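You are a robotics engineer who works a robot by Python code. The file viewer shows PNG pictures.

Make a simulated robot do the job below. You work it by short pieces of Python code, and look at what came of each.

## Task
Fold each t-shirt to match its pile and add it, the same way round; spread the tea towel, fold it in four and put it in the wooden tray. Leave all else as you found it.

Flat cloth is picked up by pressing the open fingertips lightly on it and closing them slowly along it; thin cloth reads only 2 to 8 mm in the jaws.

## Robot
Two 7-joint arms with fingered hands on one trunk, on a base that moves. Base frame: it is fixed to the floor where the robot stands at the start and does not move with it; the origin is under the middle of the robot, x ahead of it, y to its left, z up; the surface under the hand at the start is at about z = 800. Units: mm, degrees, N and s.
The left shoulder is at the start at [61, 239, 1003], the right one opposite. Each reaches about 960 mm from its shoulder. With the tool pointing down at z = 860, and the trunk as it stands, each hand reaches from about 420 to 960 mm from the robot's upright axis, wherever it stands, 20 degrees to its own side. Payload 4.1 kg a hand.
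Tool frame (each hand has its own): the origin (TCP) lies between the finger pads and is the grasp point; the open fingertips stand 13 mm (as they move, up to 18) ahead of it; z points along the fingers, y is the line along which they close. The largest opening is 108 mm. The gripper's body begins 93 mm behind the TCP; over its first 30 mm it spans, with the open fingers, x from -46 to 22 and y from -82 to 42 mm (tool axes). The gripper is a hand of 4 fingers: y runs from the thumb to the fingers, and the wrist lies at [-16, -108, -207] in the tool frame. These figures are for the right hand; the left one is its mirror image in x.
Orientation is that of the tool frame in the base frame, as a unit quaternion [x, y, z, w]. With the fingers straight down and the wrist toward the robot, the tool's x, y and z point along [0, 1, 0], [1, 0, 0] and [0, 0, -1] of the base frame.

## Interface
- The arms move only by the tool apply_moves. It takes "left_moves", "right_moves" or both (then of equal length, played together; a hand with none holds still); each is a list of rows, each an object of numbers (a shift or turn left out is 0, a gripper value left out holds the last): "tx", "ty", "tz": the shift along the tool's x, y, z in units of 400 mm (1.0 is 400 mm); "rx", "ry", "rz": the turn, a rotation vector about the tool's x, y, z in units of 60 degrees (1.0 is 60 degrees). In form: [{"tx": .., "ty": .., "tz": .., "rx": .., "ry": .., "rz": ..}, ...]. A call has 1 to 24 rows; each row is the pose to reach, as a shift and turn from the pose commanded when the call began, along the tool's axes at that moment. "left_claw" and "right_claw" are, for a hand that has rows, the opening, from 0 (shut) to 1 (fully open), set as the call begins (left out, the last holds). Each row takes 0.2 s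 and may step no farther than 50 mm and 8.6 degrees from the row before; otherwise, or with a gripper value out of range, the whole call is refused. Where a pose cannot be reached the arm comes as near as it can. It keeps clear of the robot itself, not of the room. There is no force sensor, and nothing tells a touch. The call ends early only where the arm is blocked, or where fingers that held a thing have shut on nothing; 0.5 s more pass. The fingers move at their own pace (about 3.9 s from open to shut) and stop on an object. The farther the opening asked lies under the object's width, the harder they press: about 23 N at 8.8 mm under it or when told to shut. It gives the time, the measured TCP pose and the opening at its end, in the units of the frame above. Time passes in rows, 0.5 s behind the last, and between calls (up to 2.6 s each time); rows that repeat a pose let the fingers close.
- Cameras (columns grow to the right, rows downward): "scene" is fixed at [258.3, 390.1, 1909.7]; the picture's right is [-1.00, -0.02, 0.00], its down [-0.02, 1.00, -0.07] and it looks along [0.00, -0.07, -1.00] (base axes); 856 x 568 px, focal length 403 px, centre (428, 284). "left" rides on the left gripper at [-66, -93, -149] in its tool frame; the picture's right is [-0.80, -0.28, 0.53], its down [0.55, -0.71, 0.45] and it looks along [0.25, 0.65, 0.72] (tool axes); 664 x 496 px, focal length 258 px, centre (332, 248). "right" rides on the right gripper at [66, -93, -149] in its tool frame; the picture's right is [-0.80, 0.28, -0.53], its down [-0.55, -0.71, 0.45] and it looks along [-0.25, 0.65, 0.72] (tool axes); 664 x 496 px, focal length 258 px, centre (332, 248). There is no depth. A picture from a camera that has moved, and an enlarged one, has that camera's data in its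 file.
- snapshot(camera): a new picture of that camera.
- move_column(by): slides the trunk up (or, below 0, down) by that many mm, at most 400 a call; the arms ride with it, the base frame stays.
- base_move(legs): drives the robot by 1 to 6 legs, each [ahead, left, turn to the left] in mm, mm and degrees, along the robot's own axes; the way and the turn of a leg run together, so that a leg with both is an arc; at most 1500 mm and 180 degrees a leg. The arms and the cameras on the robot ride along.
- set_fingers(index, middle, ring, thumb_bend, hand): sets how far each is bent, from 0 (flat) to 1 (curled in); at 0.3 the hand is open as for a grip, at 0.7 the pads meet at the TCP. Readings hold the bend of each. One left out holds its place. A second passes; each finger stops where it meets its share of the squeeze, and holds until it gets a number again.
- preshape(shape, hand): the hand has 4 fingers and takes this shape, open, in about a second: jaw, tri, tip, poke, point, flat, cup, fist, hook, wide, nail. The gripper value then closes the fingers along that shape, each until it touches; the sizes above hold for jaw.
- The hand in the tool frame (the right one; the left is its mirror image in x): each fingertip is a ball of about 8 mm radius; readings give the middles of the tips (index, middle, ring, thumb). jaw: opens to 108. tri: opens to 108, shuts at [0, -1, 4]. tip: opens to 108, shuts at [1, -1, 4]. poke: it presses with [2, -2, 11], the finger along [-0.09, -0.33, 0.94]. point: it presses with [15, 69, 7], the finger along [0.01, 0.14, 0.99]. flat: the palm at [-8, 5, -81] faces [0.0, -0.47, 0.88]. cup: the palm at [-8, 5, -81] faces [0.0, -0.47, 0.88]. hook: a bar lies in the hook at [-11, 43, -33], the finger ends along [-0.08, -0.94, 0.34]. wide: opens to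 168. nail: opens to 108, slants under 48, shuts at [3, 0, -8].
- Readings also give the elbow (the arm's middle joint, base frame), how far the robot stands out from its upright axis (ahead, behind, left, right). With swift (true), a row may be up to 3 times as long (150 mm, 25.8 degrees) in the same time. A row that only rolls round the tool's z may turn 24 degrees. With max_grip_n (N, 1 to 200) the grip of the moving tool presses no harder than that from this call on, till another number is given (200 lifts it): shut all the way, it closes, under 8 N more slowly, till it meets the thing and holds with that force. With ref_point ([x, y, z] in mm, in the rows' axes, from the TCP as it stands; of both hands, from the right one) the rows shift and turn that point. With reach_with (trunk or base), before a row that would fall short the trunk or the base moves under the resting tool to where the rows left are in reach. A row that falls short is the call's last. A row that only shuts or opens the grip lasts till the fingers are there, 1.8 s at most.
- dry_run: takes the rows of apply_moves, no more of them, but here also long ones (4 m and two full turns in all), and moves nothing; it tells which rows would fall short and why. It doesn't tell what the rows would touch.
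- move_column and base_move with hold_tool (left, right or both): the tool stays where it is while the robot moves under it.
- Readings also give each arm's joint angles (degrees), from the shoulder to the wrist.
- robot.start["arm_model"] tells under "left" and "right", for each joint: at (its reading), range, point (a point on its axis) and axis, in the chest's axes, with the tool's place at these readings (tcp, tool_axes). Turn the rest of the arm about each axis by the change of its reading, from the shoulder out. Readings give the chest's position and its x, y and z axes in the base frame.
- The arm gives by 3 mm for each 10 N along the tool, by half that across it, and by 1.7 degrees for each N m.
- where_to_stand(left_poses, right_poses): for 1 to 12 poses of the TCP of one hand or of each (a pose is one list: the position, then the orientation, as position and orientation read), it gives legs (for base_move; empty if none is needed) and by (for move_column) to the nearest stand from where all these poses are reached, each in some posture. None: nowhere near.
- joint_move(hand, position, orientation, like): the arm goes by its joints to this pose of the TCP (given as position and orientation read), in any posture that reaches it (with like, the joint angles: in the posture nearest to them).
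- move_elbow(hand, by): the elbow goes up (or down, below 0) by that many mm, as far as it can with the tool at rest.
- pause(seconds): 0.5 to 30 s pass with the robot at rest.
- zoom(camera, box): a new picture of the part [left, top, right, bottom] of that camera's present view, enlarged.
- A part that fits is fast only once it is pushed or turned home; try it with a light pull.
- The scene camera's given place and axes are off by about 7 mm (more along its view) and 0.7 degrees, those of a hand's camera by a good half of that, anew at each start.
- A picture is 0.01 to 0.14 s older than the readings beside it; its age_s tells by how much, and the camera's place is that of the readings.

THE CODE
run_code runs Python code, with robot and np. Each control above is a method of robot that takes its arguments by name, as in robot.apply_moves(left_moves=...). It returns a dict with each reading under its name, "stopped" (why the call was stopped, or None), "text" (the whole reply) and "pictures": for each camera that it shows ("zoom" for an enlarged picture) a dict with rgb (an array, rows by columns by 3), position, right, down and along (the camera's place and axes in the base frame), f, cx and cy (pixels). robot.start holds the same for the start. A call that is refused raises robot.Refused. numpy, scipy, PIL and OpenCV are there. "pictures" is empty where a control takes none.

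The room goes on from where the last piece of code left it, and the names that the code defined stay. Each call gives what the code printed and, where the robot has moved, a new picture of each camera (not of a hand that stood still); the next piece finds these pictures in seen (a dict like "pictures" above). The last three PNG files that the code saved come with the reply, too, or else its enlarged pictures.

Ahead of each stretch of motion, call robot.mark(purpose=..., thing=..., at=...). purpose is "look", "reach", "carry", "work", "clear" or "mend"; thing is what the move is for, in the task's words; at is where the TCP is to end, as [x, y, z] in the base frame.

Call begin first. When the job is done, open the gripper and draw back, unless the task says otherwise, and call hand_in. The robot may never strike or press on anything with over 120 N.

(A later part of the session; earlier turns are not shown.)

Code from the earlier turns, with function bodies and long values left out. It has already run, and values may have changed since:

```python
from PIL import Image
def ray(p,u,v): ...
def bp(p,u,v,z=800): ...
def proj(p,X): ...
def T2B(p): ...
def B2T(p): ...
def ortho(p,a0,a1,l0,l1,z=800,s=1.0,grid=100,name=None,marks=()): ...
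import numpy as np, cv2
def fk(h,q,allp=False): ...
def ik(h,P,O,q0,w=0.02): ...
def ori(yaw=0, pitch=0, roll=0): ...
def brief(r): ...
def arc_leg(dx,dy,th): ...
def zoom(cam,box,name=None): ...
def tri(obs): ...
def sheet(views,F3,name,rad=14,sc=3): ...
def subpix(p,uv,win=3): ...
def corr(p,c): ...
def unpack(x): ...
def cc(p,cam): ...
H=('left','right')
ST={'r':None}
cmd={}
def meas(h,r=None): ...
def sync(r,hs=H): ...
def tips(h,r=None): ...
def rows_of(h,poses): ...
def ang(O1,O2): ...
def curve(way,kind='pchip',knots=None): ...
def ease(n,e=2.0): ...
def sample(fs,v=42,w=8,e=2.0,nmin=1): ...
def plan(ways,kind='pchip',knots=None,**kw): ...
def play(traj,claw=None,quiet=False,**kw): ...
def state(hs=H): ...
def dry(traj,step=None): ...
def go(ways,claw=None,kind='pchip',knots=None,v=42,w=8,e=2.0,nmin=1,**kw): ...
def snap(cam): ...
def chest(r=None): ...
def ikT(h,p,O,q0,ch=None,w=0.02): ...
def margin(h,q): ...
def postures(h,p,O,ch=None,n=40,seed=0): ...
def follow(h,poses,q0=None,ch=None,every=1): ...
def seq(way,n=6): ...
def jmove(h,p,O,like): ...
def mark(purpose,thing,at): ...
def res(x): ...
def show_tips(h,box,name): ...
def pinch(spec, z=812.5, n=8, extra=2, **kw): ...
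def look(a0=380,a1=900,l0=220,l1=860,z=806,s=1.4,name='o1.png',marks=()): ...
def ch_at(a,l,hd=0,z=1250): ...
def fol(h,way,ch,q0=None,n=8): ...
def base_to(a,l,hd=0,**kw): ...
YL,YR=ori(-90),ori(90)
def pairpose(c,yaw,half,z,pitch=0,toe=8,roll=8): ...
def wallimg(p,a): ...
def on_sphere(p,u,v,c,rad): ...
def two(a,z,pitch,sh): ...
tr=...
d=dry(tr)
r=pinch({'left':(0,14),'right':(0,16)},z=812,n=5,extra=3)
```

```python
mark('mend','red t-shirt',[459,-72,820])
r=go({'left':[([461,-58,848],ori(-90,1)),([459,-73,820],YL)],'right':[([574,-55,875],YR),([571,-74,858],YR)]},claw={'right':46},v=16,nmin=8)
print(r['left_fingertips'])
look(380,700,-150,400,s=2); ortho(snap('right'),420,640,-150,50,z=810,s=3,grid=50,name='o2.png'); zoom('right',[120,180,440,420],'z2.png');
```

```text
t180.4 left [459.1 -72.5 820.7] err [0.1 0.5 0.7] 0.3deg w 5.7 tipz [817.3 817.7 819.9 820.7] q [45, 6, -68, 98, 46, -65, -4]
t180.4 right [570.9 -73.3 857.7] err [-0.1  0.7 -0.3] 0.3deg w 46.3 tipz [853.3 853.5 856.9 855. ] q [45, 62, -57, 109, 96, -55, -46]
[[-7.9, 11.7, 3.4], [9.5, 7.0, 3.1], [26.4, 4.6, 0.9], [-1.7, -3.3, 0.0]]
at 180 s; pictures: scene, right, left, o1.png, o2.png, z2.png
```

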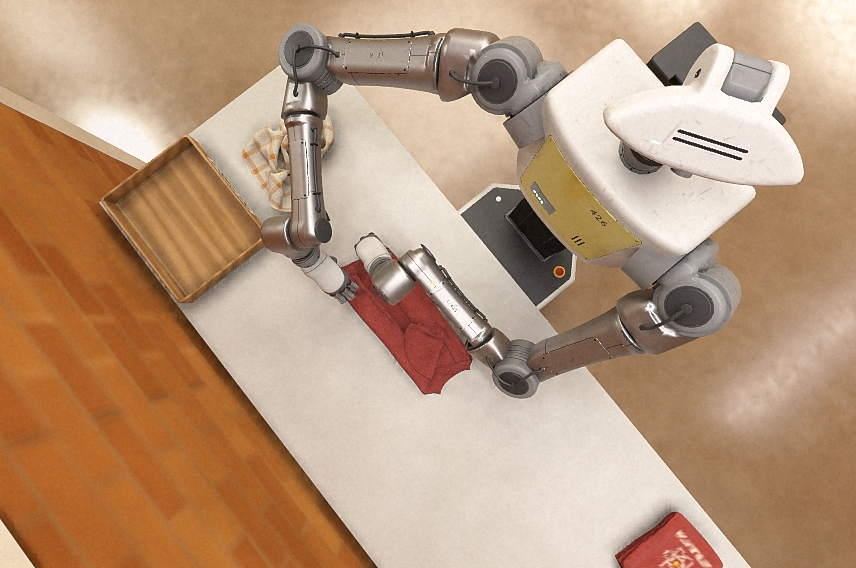

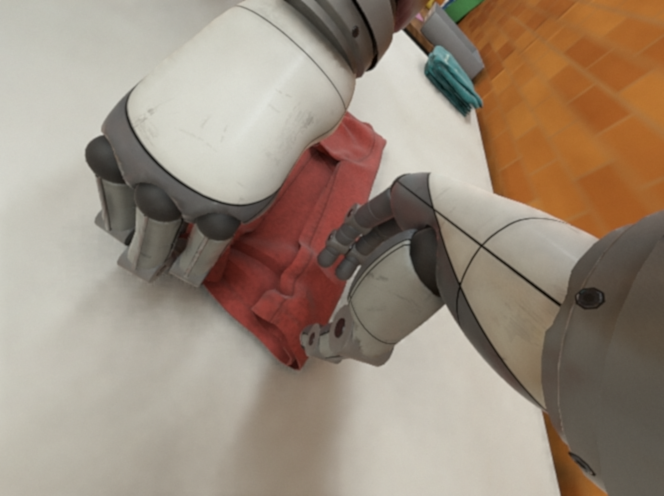

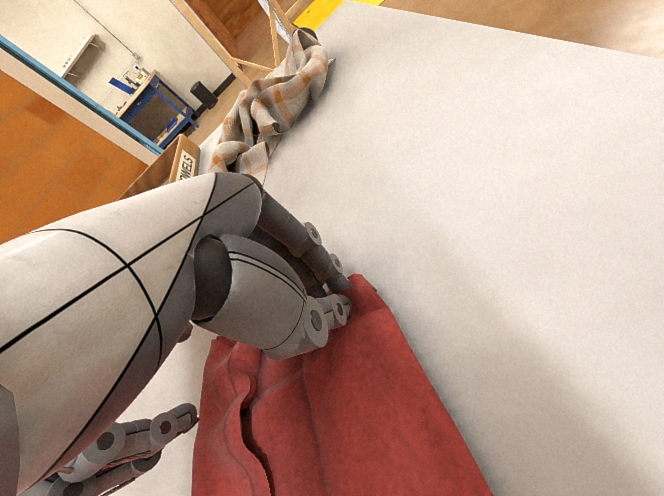

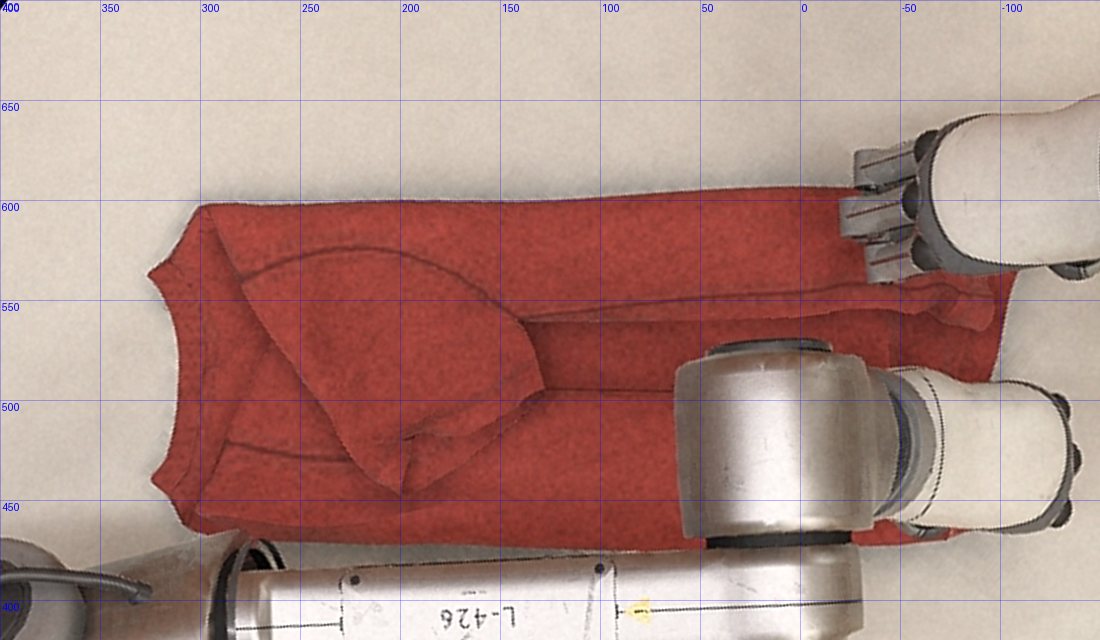

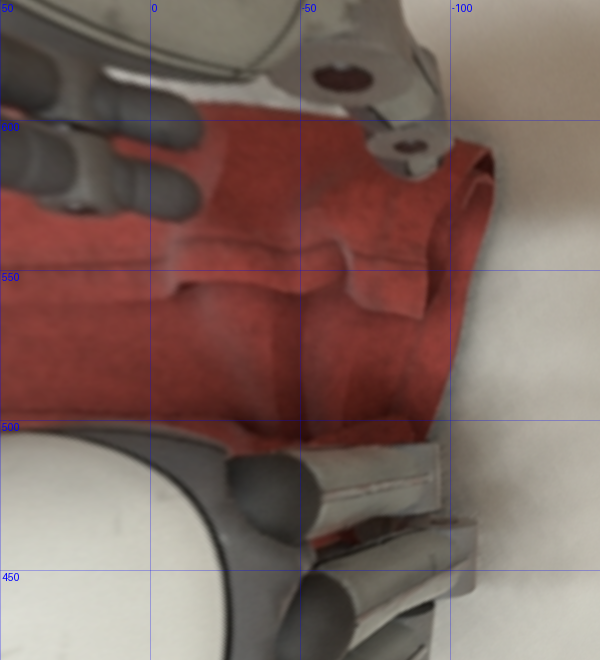

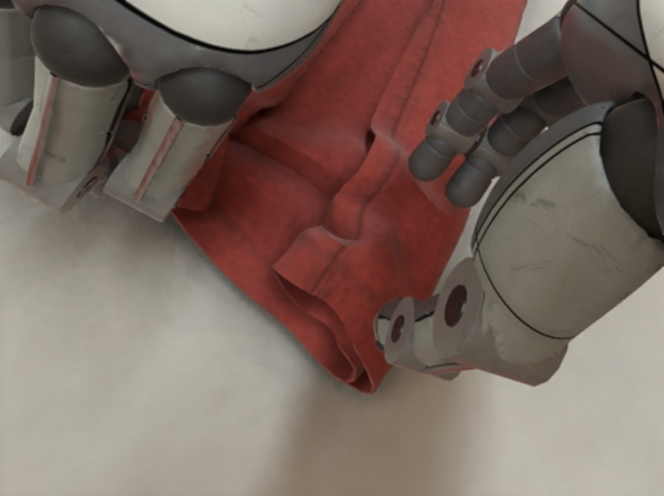

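```python
mark('mend','red t-shirt',[571,-46,812])
tr=plan({'right':[([571,-68,830],YR)]},v=15,e=1); tr['right']+=[(np.array([571,-68,z]),YR) for z in (822,816,812)]
play(tr)
r=pinch({'right':(0,22)},z=812,n=7,extra=4)
print(r['right_fingertips'],tips('right').round(1).tolist())
mark('work','red t-shirt',[459,-38,885])
go({'left':[([459,-64,848],ori(-90,1)),([459,-38,885],ori(-90,3))],'right':[([572,-41,845],YR),([573,-14,882],ori(90,-2))]},v=22)
for h in H: print(ST['r'][h+'_fingertips'])
look(380,700,-150,400,s=2);zoom('left',[240,180,660,495],'z1.png'); zoom('right',[0,160,440,490],'z2.png');
```

```text
t181.9 right [570.9 -67.  815.5] err [-0.1  1.   3.5] 0.1deg w 46.8 tipz [811.1 811.3 814.8 812.8] q [42, 58, -59, 105, 93, -53, -48]
t184.6 right [571.6 -45.4 816.3] err [0.6 0.6 4.3] 0.3deg w 0.0 tipz [812.4 812.4 816.2 812.4] q [43, 57, -60, 106, 91, -53, -44]
[[10.7, 0.4, 3.9], [-9.1, 4.6, 3.9], [-27.9, 0.4, 0.1], [-0.1, -15.7, 4.0]] [[560.9, -45.0, 812.4], [580.7, -40.8, 812.4], [599.5, -45.0, 816.2], [571.7, -61.1, 812.4]]
t186.3 left [458.6 -38.4 885. ] err [-0.4 -0.4  0. ] 0.2deg w 5.7 tipz [882.2 882.2 884.2 884.8] q [46, 12, -63, 110, 50, -70, 0]
t186.3 right [572.6 -14.3 881.8] err [-0.4 -0.3 -0.2] 0.4deg w 0.0 tipz [877.3 876.3 880.1 879. ] q [49, 58, -60, 113, 89, -56, -34]
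[[-7.9, 11.7, 3.4], [9.5, 7.0, 3.1], [26.4, 4.6, 0.9], [-1.7, -3.3, 0.0]]
[[10.5, 3.3, 4.5], [-10.9, 4.5, 5.3], [-28.3, 1.4, 1.5], [-0.1, -14.9, 3.3]]
at 186 s; pictures: scene, right, left, o1.png, z1.png, z2.png
```

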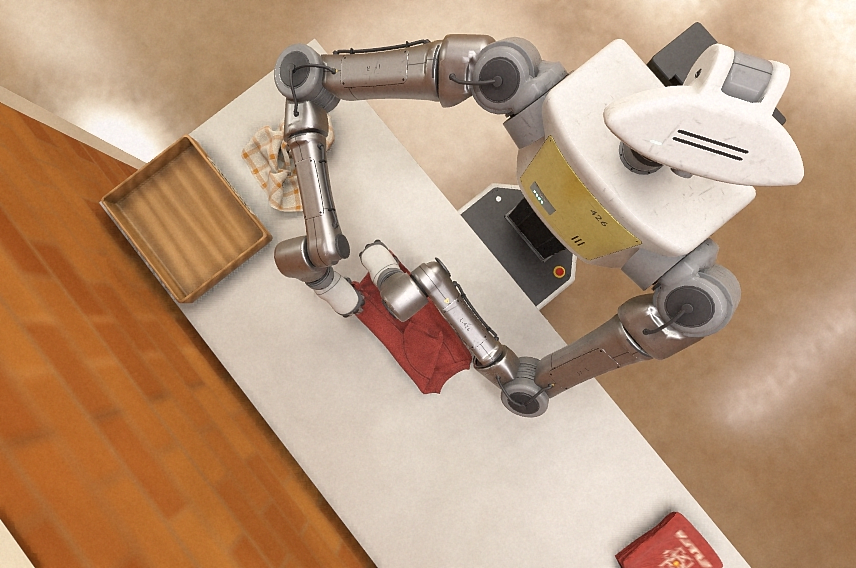

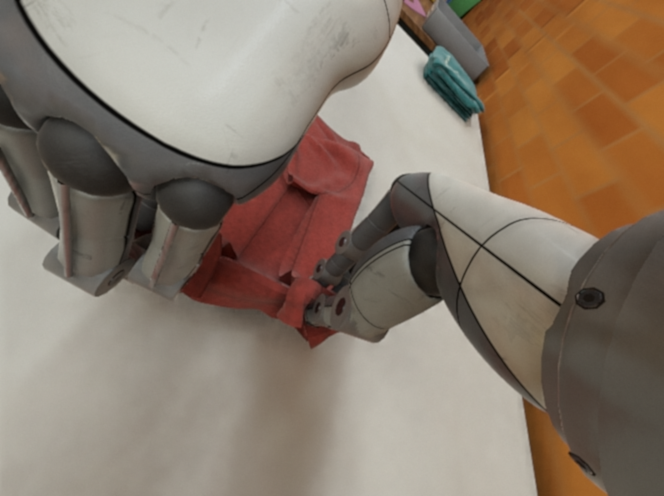

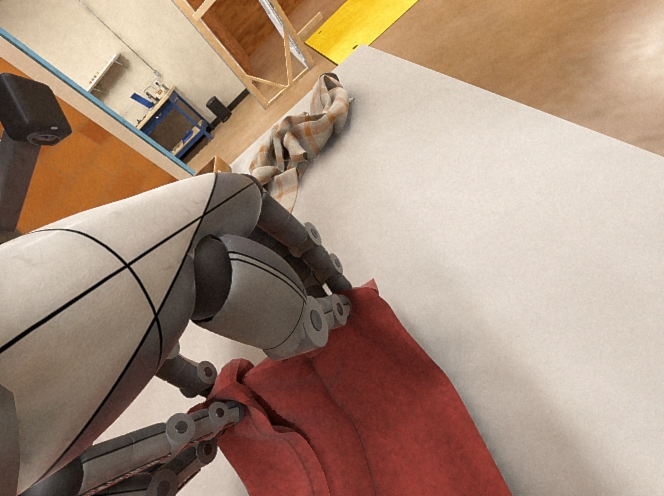

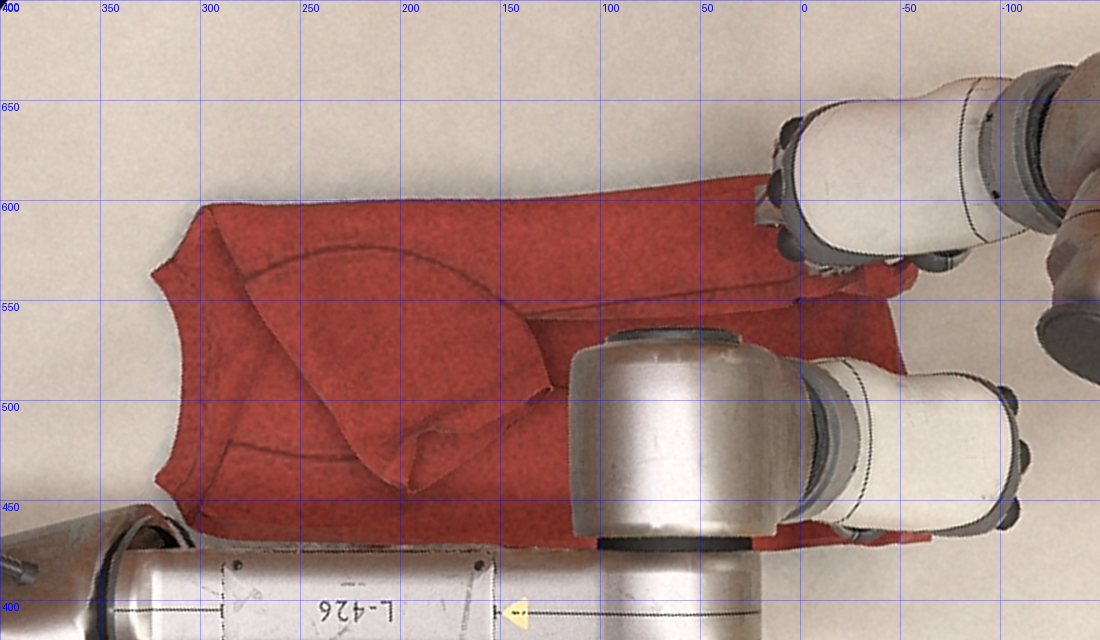

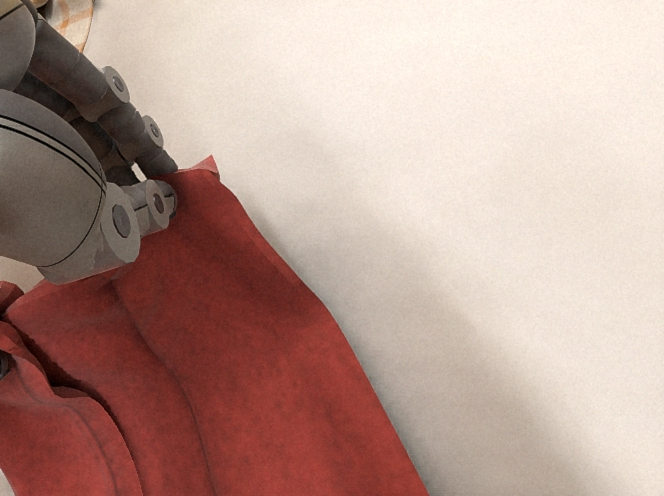

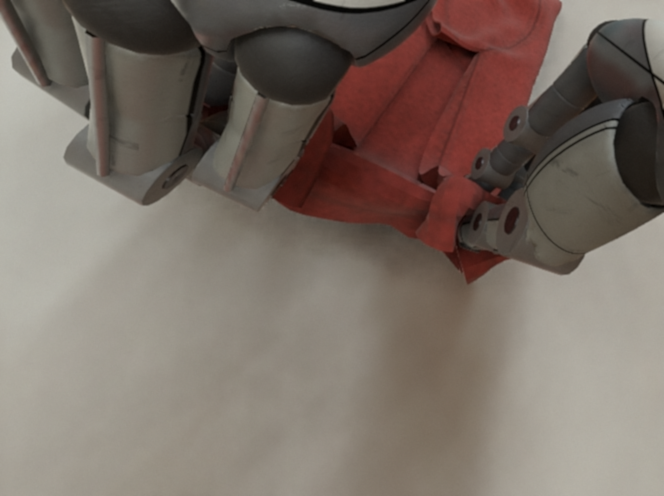

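```python
mark('work','red t-shirt',[458,264,846])
wl=[];wr=[]
for th in (55,72,90,112,135,155,172):
    s=(th-30)/142; c,sn=np.cos(np.radians(th)),np.sin(np.radians(th))
    wl.append(([459-1*s,98-168*c,826+143*sn],ori(-90,3+25*s))); wr.append(([573-5*s,98-141*c,829+120*sn],ori(90,-2-26*s)))
tr=plan({'left':wl,'right':wr},kind='spline',v=32,knots=[30,55,72,90,112,135,155,172]-np.array(30)); d=dry(tr)
follow('left',tr['left'],every=5)
if 'every row' in d['text']:
    r=play(tr); look(380,700,0,400,s=2,z=815);zoom('left',[240,180,660,495],'z1.png'); zoom('right',[0,160,440,490],'z2.png')
```

```text
every row is in reach
left fingertips at the last pose, as now bent (base frame): [[184.0, 482.0, 848.0], [195.0, 497.0, 847.0], [206.0, 510.0, 847.0], [179.0, 498.0, 844.0]]
right fingertips at the last pose, as now bent (base frame): [[276.0, 540.0, 840.0], [291.0, 555.0, 839.0], [305.0, 564.0, 844.0], [294.0, 535.0, 849.0]]
0 [459. -33. 896.] [46, 13, -61, 112, 51, -70, -1] err 0 elb [382. 404. 998.]
5 [459.  84. 968.] [40, 31, -48, 130, 64, -68, -5] err 0 elb [ 353.  527. 1011.]
10 [458. 222. 923.] [22, 48, -34, 130, 87, -57, -34] err 0 elb [ 239.  644. 1017.]
14 [458. 264. 846.] [13, 47, -30, 119, 100, -56, -58] err 0 elb [188. 647. 995.]
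t190.7 left [458.4 264.6 846.1] err [0.4 0.2 0.2] 0.2deg w 5.5 tipz [848.  846.6 847.4 845.2] q [14, 48, -31, 120, 99, -54, -57]
t190.7 right [567.9 237.6 845.5] err [-0.1  0.  -0.2] 0.2deg w 0.0 tipz [840.  838.7 845.1 849.6] q [70, 16, -79, 89, 71, -74, -3]
at 191 s; pictures: scene, right, left, o1.png, z1.png, z2.png
```

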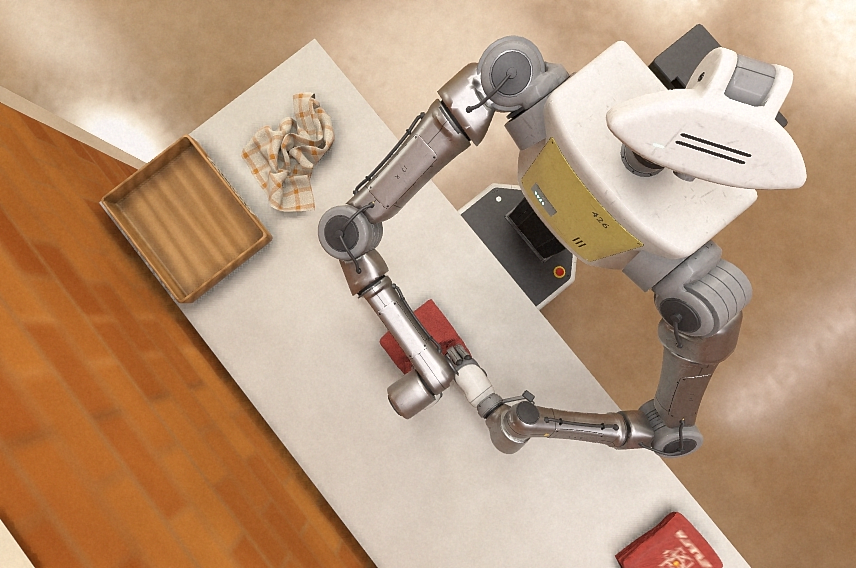

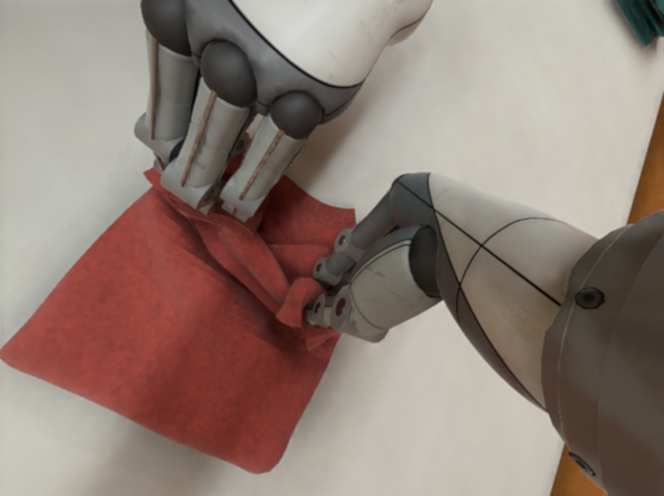

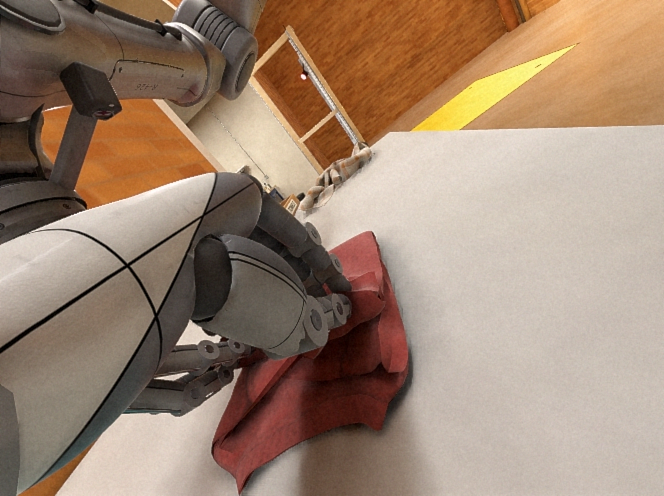

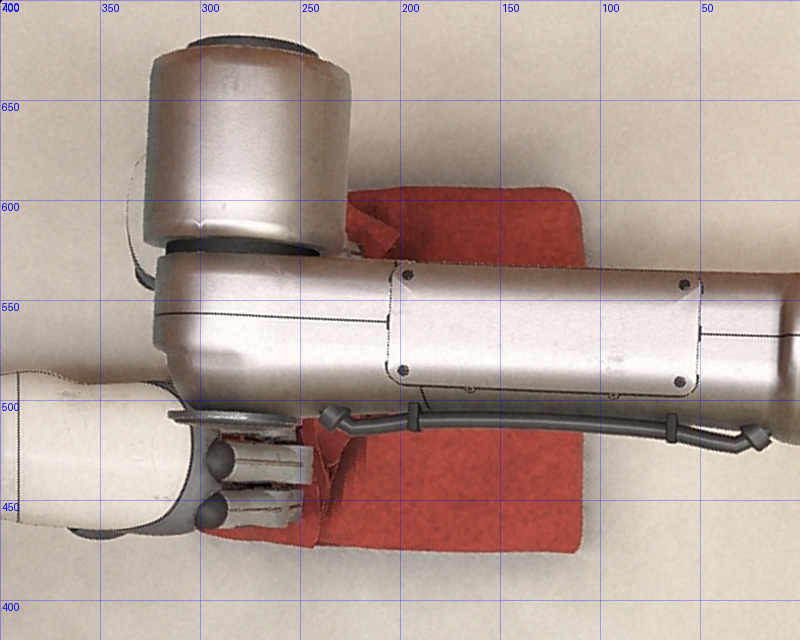

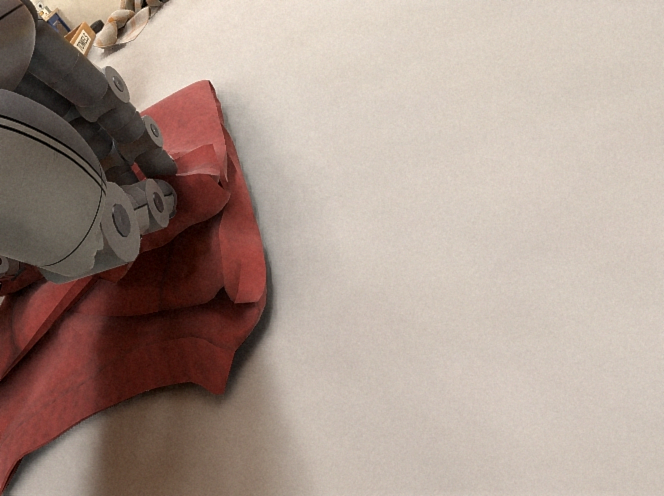

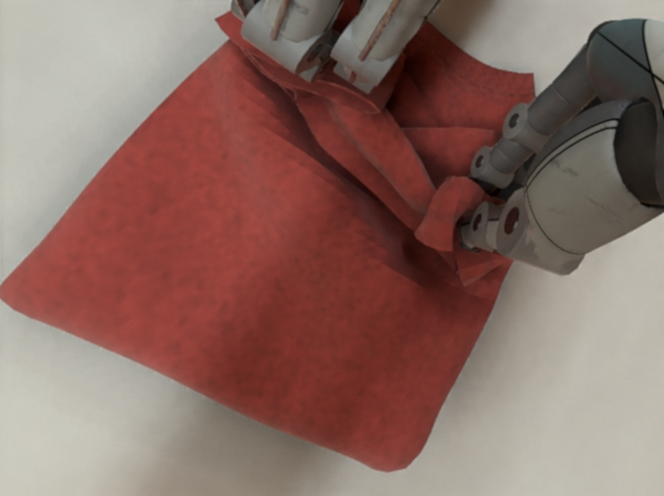

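```python
mark('clear','red t-shirt',[470,300,895])
pre={h:[(cmd[h][0]+np.array([0,dl,dz]),cmd[h][1]) for dl,dz in ((-4,0),(-8,0),(-8,1),(-6,3),(-2,5))] for h in H}
play({h:pre[h][:2] for h in H},quiet=True); pre={h:pre[h][2:] for h in H}
sv=dict(cmd)
for h in H: cmd[h]=pre[h][-1]
t=plan({'left':[([458,285,860],ori(-90,18)),([462,305,882],ori(-90,5)),([480,280,900],ori(-94,0))],'right':[([568,258,860],ori(90,-18)),([572,280,884],ori(90,-5)),([610,220,925],ori(75,0))]},v=22,e=2,knots=[0,45,95,170]); cmd.update(sv)
play({h:pre[h]+t[h] for h in H},claw={'left':50,'right':44})
mark('reach','red t-shirt',[514,200,870])
tr=plan({'left':[([498,245,895],ori(-98)),([514,200,872],ori(-102,2))],'right':[([650,120,935],ori(45)),([670,10,925],ori(15))]},knots=[0,1,2],nmin=11); d=dry(tr)
r=play(tr,claw={'left':108})
look(380,700,0,400,s=2,z=820);zoom('left',[240,100,660,495],'z1.png');
```

```text
t195.5 left [480.  280.4 899.4] err [ 0.   0.4 -0.6] 0.3deg w 48.9 tipz [895.1 895.3 899.1 896.4] q [32, 52, -42, 129, 80, -71, -28]
t195.5 right [609.6 219.4 924.7] err [-0.4 -0.6 -0.3] 0.3deg w 44.2 tipz [919.9 920.4 924.2 922. ] q [61, 31, -65, 104, 64, -58, 6]
every row is in reach
left fingertips at the last pose, as now bent (base frame): [[275.0, 450.0, 869.0], [291.0, 459.0, 869.0], [306.0, 467.0, 873.0], [254.0, 514.0, 868.0]]
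right fingertips at the last pose, as now bent (base frame): [[519.0, 466.0, 920.0], [533.0, 455.0, 921.0], [548.0, 445.0, 925.0], [493.0, 410.0, 922.0]]
t198.9 left [513.6 200.6 871.5] err [-0.4  0.6 -0.5] 0.5deg w 105.3 tipz [870.  869.9 872.7 867.2] q [40, 40, -48, 116, 80, -72, -36]
t198.9 right [669.4  10.  925.3] err [-0.6  0.   0.3] 0.2deg w 44.2 tipz [920.5 921.1 924.9 922.5] q [46, 45, -55, 113, 33, -75, 56]
at 199 s; pictures: scene, right, left, o1.png, z1.png
```

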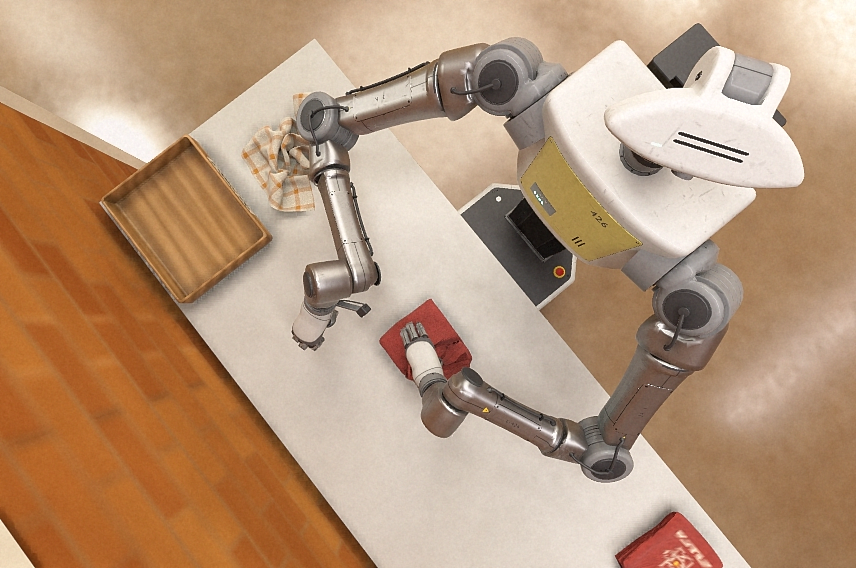

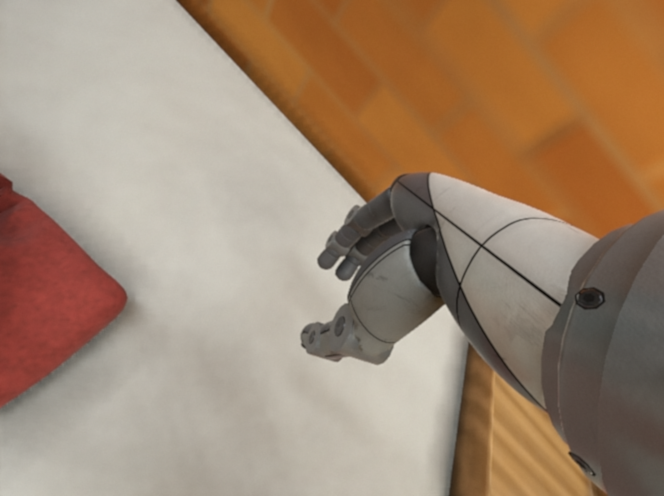

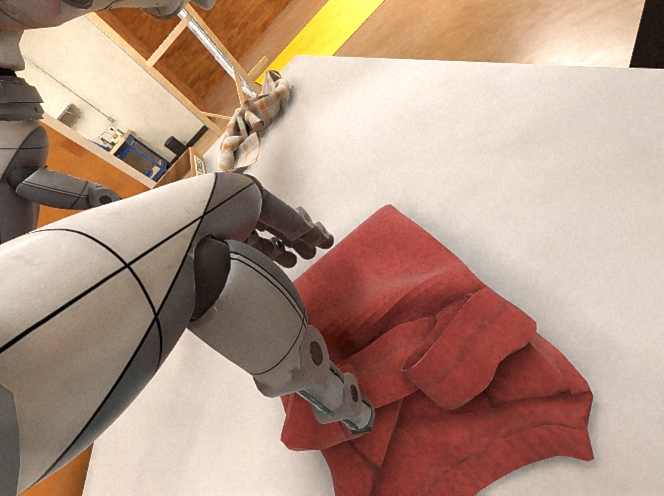

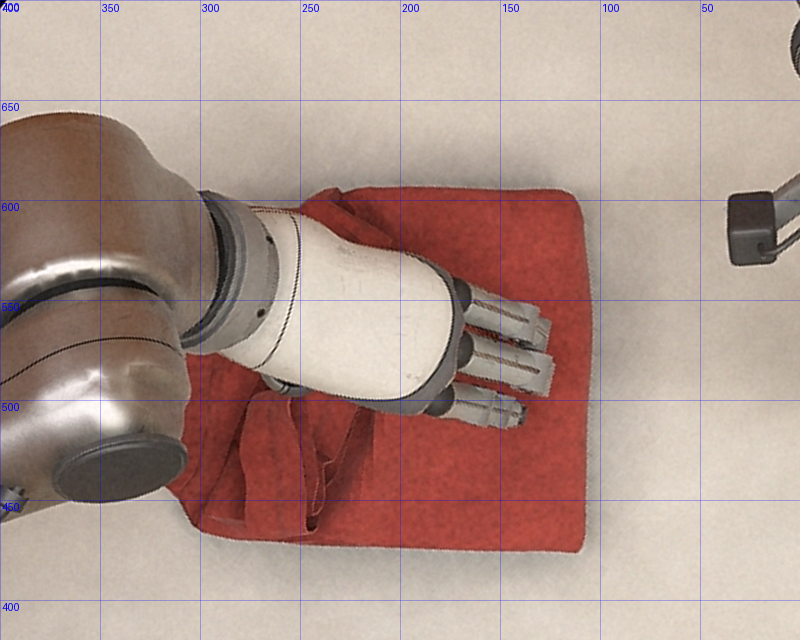

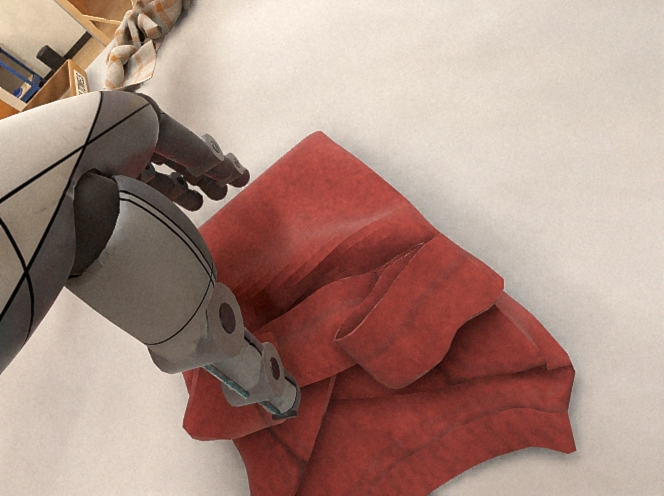

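```python
mark('carry','red t-shirt',[590,215,818])
Oa=ori(-102,1)
go({'left':[([516,180,850],Oa),([516,179,818.5],Oa)]},claw={'left':86},v=14)
c0=np.array([516,179,818.5]); c1=np.array([600,215,818.5])
rot=[(c0+(c1-c0)*s,ori(-102+110*s,1)) for s in ease(19)]
d=dry({'left':rot}); follow('left',rot,every=6)
if 'every row' in d['text']:
    r=play({'left':rot})
    look(380,760,20,400,s=2,z=816);zoom('left',[240,100,660,415],'z1.png');
```

```text
t200.6 left [515.8 178.1 821.8] err [-0.2 -0.9  3.3] 0.5deg w 87.6 tipz [817.2 818.5 823.1 818.8] q [39, 35, -53, 110, 75, -69, -38]
every row is in reach
left fingertips at the last pose, as now bent (base frame): [[363.0, 582.0, 814.0], [350.0, 595.0, 815.0], [337.0, 606.0, 819.0], [285.0, 517.0, 814.0]]
0 [518. 180. 818.] [38, 35, -52, 110, 74, -68, -37] err 0 elb [ 336.  555. 1012.]
6 [546. 192. 818.] [27, 31, -47, 115, 43, -67, -1] err 0 elb [280. 545. 961.]
12 [575. 204. 818.] [20, 19, -43, 113, 11, -78, 29] err 0 elb [242. 480. 913.]
18 [600. 215. 818.] [20, 8, -40, 104, -11, -89, 52] err 0 elb [240. 407. 898.]
t204.9 left [599.3 215.4 820.7] err [-0.7  0.4  2.2] 0.4deg w 79.8 tipz [815.6 817.3 821.3 817.3] q [23, 12, -44, 105, -7, -91, 58]
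at 205 s; pictures: scene, left, o1.png, z1.png
```

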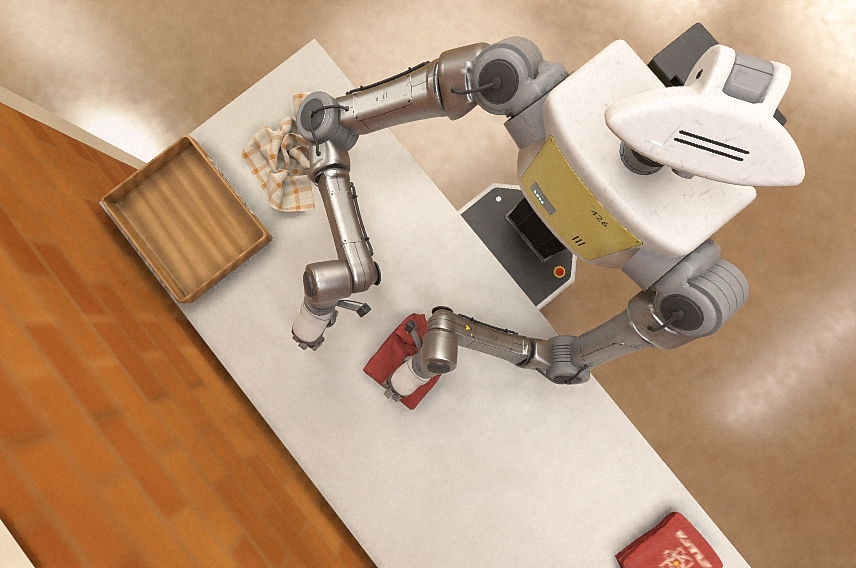

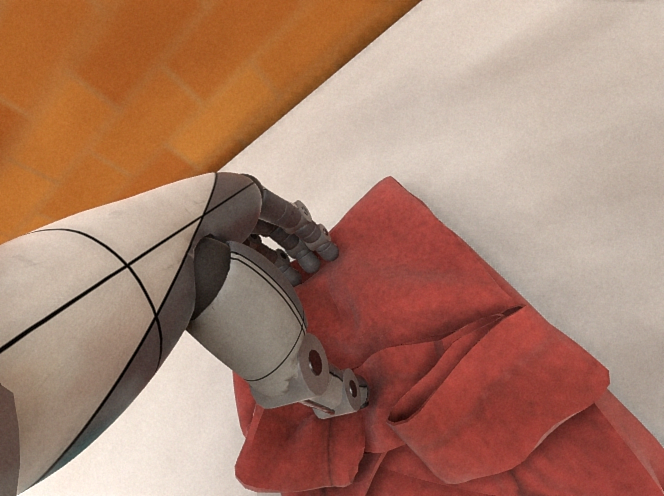

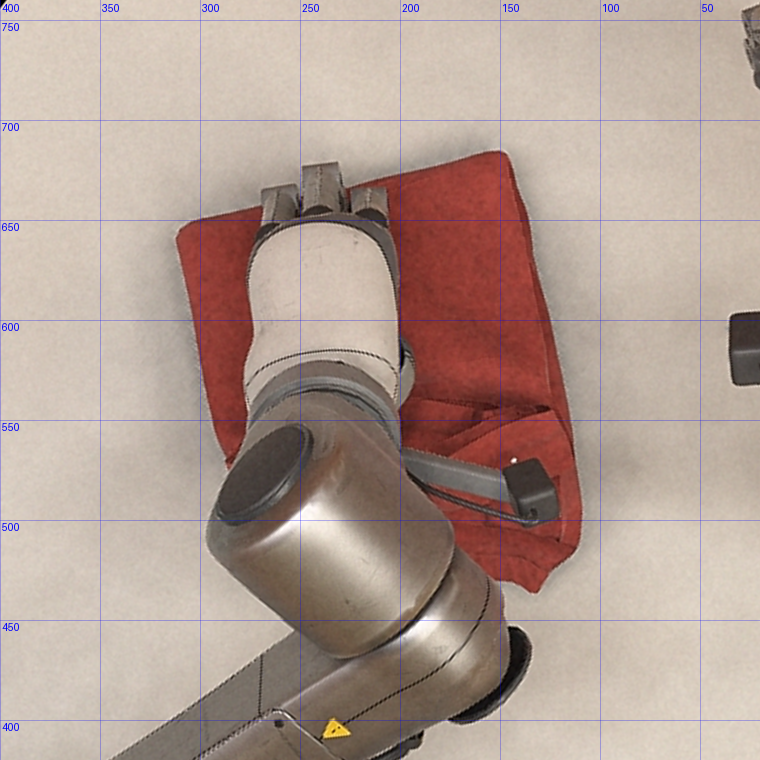

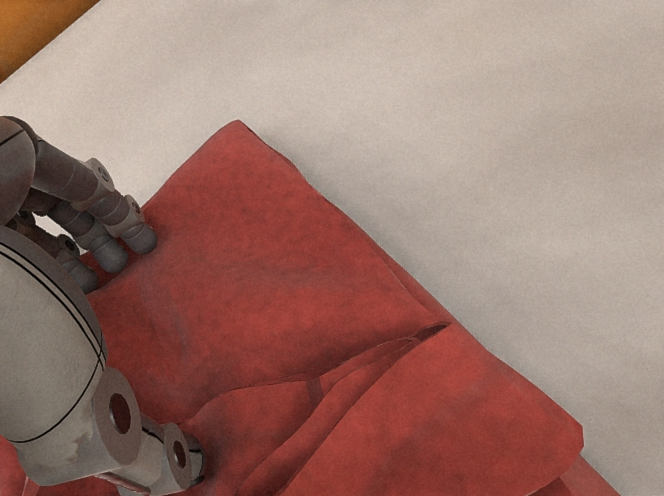

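```python
mark('reach','red t-shirt',[648,283,872])
pp=pairpose([660,228],13,56,872)
tr=plan({'left':[([600,217,858],ori(8)),([622,255,878],ori(6,0,-4)),pp['left']],'right':[([670,20,922],ori(16)),([672,100,900],ori(19,0,4)),pp['right']]},knots=[0,1,2.2,3.5],nmin=10)
d=dry(tr)
if 'every row' in d['text']:
    r=play(tr,claw={'left':38,'right':38})
    a=ortho(snap('right'),540,740,90,370,z=818,s=2.5,grid=50); b=ortho(snap('left'),540,740,90,370,z=818,s=2.5,grid=50)
    Image.fromarray(np.hstack([np.array(a),np.array(b)])).save('o2.png')
    look(380,760,20,400,s=2,z=816); print(B2T(r['left_elbow']))
```

```text
every row is in reach
left fingertips at the last pose, as now bent (base frame): [[355.0, 658.0, 868.0], [342.0, 671.0, 867.0], [327.0, 681.0, 868.0], [276.0, 600.0, 869.0]]
right fingertips at the last pose, as now bent (base frame): [[412.0, 594.0, 868.0], [428.0, 586.0, 867.0], [444.0, 577.0, 868.0], [393.0, 536.0, 868.0]]
STOPPED stopped in row 5 (left hand): the held thing left the tool; the commanded pose is now the measured one {'left': np.float64(65.25954397063866), 'right': np.float64(130.92285034321574)}
time: 206.3
left_position: [318.6, 566.3, 870.1]
left_orientation: [0.365, 0.931, -0.004, 0.014]
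left_gripper_width: 37.4
left_shape: jaw
left_bend: [0.56, 0.56, 0.56, 0.57]
left_fingertips: [[-9.2, 25.5, 3.6], [10.2, 27.5, 4.2], [26.9, 26.5, -0.8], [2.2, -27.0, 2.6]]
left_joint angles: [25.0, 13.2, -39.3, 111.0, -2.6, -96.4, 53.9]
left_elbow: [-72.0, 511.0, 917.0]
right_position: [483.0, 466.8, 914.0]
right_orientation: [0.284, 0.959, 0.006, -0.015]
right_gripper_width: 39.5
right_shape: jaw
right_bend: [0.56, 0.56, 0.56, 0.55]
right_fingertips: [[8.5, 26.9, 3.9], [-10.4, 26.3, 3.9], [-29.1, 
t206.3 left [607.3 231.1 870.1] err [0. 0. 0.] 0.0deg w 37.4 tipz [866.8 865.7 870.2 867.4] q [25, 13, -39, 111, -3, -96, 54]
t206.3 right [669.9  49.5 914. ] err [0. 0. 0.] 0.0deg w 39.5 tipz [910.5 909.8 913.2 911.5] q [46, 40, -56, 111, 32, -74, 56]
Traceback (most recent call last):
  File "code77", line 6, in <module>
    r=play(tr,claw={'left':38,'right':38})
RuntimeError: stopped
at 206 s; pictures: scene, right, left
```

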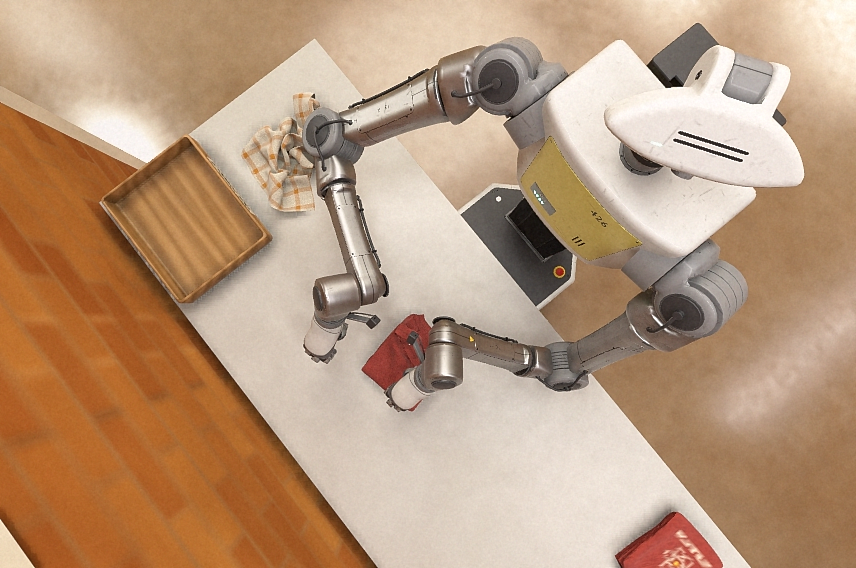

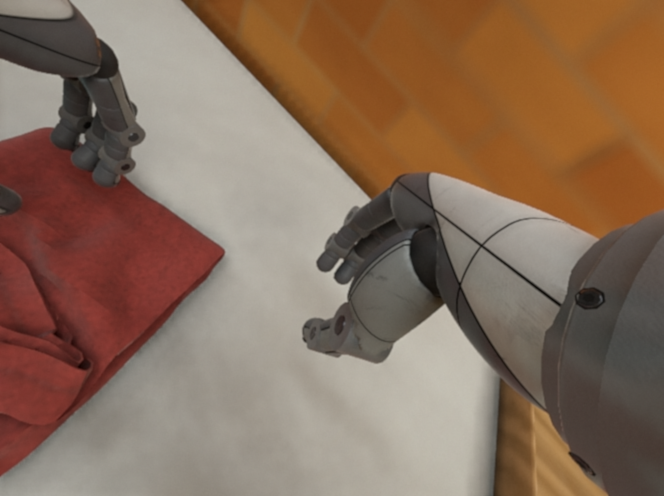

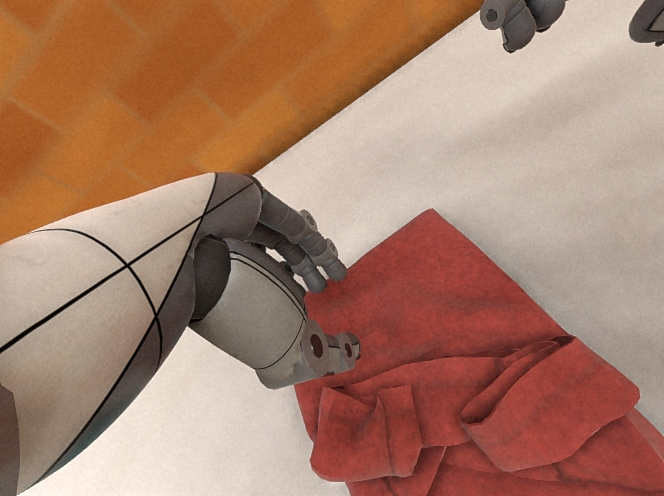

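```python
tr=plan({'left':[([628,260,876],ori(6,0,-4)),pp['left']],'right':[([672,115,896],ori(19,0,4)),pp['right']]},knots=[0,1,2],v=32)
r=play(tr)
a=ortho(snap('right'),540,740,90,370,z=818,s=2.5,grid=50); b=ortho(snap('left'),540,740,90,370,z=818,s=2.5,grid=50)
Image.fromarray(np.hstack([np.array(a),np.array(b)])).save('o2.png')
look(380,760,20,400,s=2,z=816); print(B2T(r['left_elbow']))
```

```text
t207.9 left [647.1 284.  872. ] err [-0.3  1.4  0. ] 0.3deg w 37.7 tipz [869.7 866.4 868.9 869.1] q [24, 18, -30, 109, 9, -87, 48]
t207.9 right [672.3 174.9 871.6] err [-0.3  1.4 -0.4] 0.3deg w 39.5 tipz [868.9 866.2 867.5 869. ] q [48, 26, -60, 98, 29, -68, 57]
[271.77584563 477.73202711 926.        ]
at 208 s; pictures: scene, right, left, o2.png, o1.png
```

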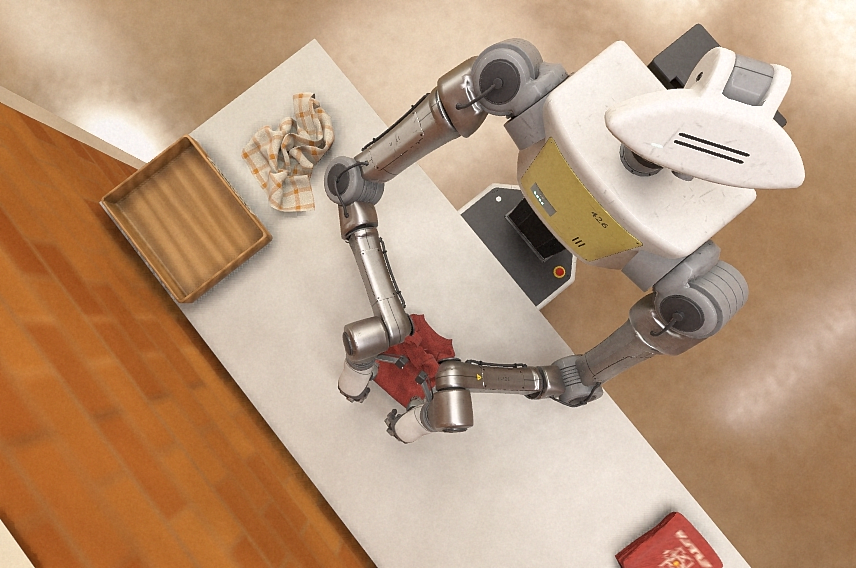

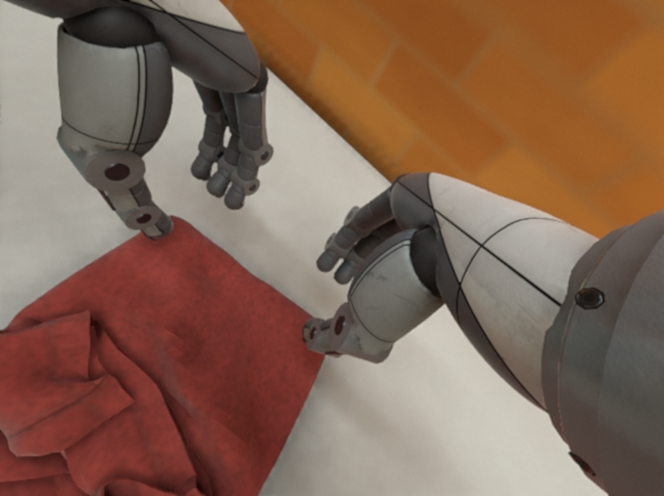

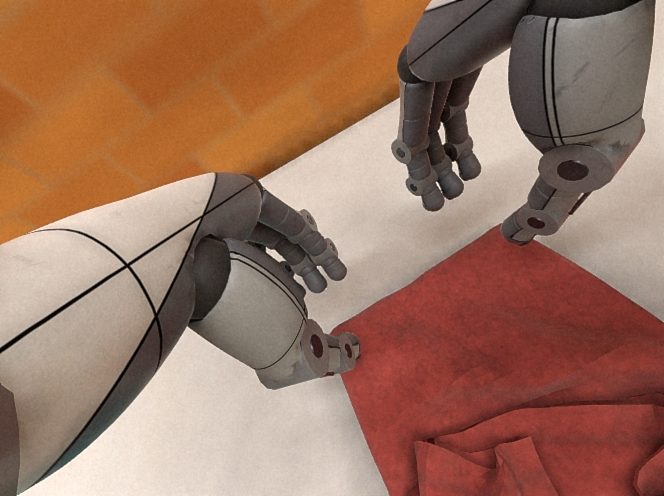

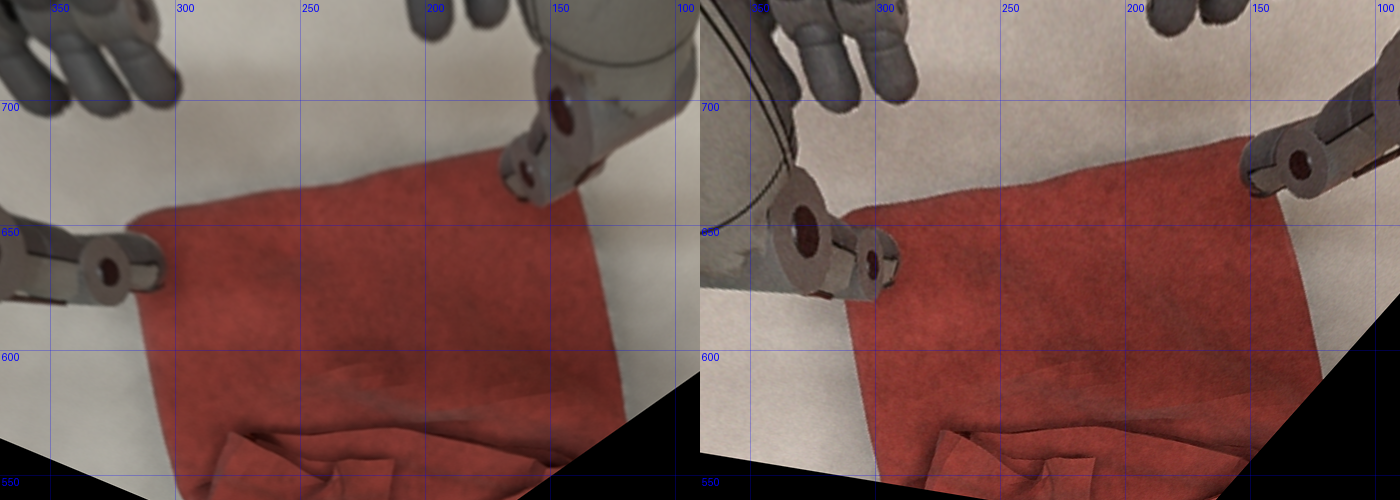

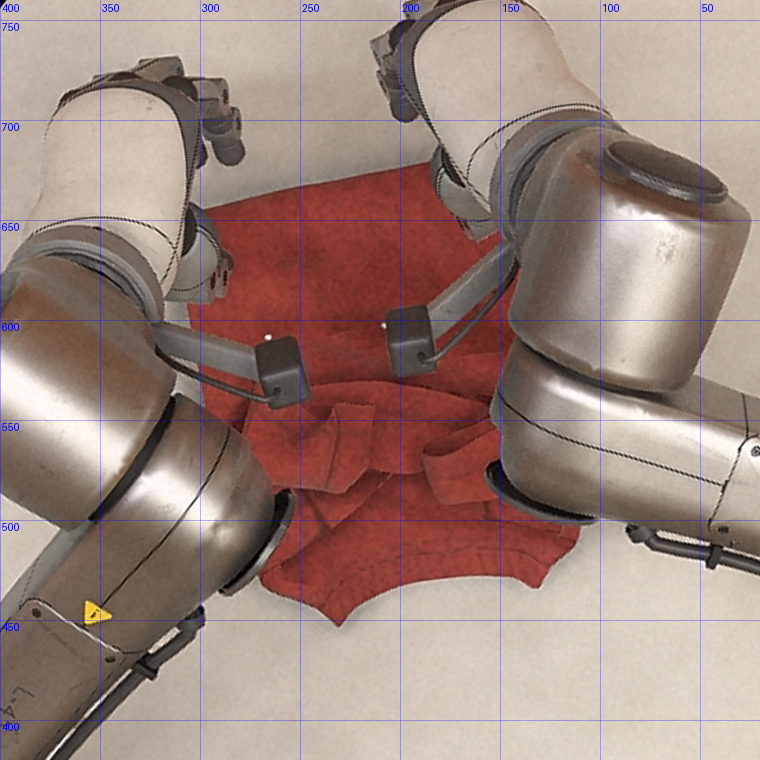

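```python
mark('reach','red t-shirt',[653,284,815])
p1=pairpose([663,228],10.5,56,840,pitch=-4); p2=pairpose([663,228],10.5,56,815.5,pitch=-4)
go({h:[p1[h],p2[h]] for h in H},v=14)
mark('carry','red t-shirt',[638,283,815])
r=pinch({h:tuple(-15*cmd[h][1][:2,1]) for h in H},z=815.5,n=6,extra=4)
for h in H: print(r[h+'_fingertips'],tips(h).round(1).tolist())
zoom('left',[240,140,620,420],'z2.png'); zoom('right',[50,140,430,420],'z3.png');
```

```text
t209.6 left [652.9 284.2 818.5] err [0.1 1.2 3. ] 0.4deg w 38.5 tipz [814.5 811.  813.6 817.5] q [24, 18, -30, 101, 12, -81, 45]
t209.6 right [673.1 173.9 816.9] err [-0.1  1.   1.4] 0.2deg w 39.5 tipz [812.3 809.7 811.  816.2] q [46, 22, -61, 90, 29, -65, 57]
t212.1 left [638.6 283.  819.6] err [0.8 0.6 4.1] 0.5deg w 0.0 tipz [815.6 812.5 814.5 817.7] q [22, 18, -31, 104, 11, -82, 46]
t212.1 right [659.4 169.6 818.1] err [0.4 1.4 2.6] 0.2deg w 0.0 tipz [814.1 811.9 812.5 815.6] q [45, 24, -61, 93, 28, -66, 58]
[[-8.4, 4.6, 5.0], [10.0, 6.4, 5.3], [27.7, 0.3, 1.1], [-1.7, -10.6, 2.9]] [[643.4, 274.2, 815.6], [644.2, 292.4, 812.5], [637.3, 310.2, 814.5], [628.0, 280.4, 817.7]]
[[7.7, 5.9, 4.7], [-9.9, 5.2, 4.5], [-28.1, 1.0, 1.6], [0.0, -12.5, 3.4]] [[662.1, 179.3, 814.1], [666.8, 162.5, 811.9], [668.8, 143.7, 812.5], [647.2, 166.0, 815.6]]
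at 212 s; pictures: scene, right, left, z2.png, z3.png
```

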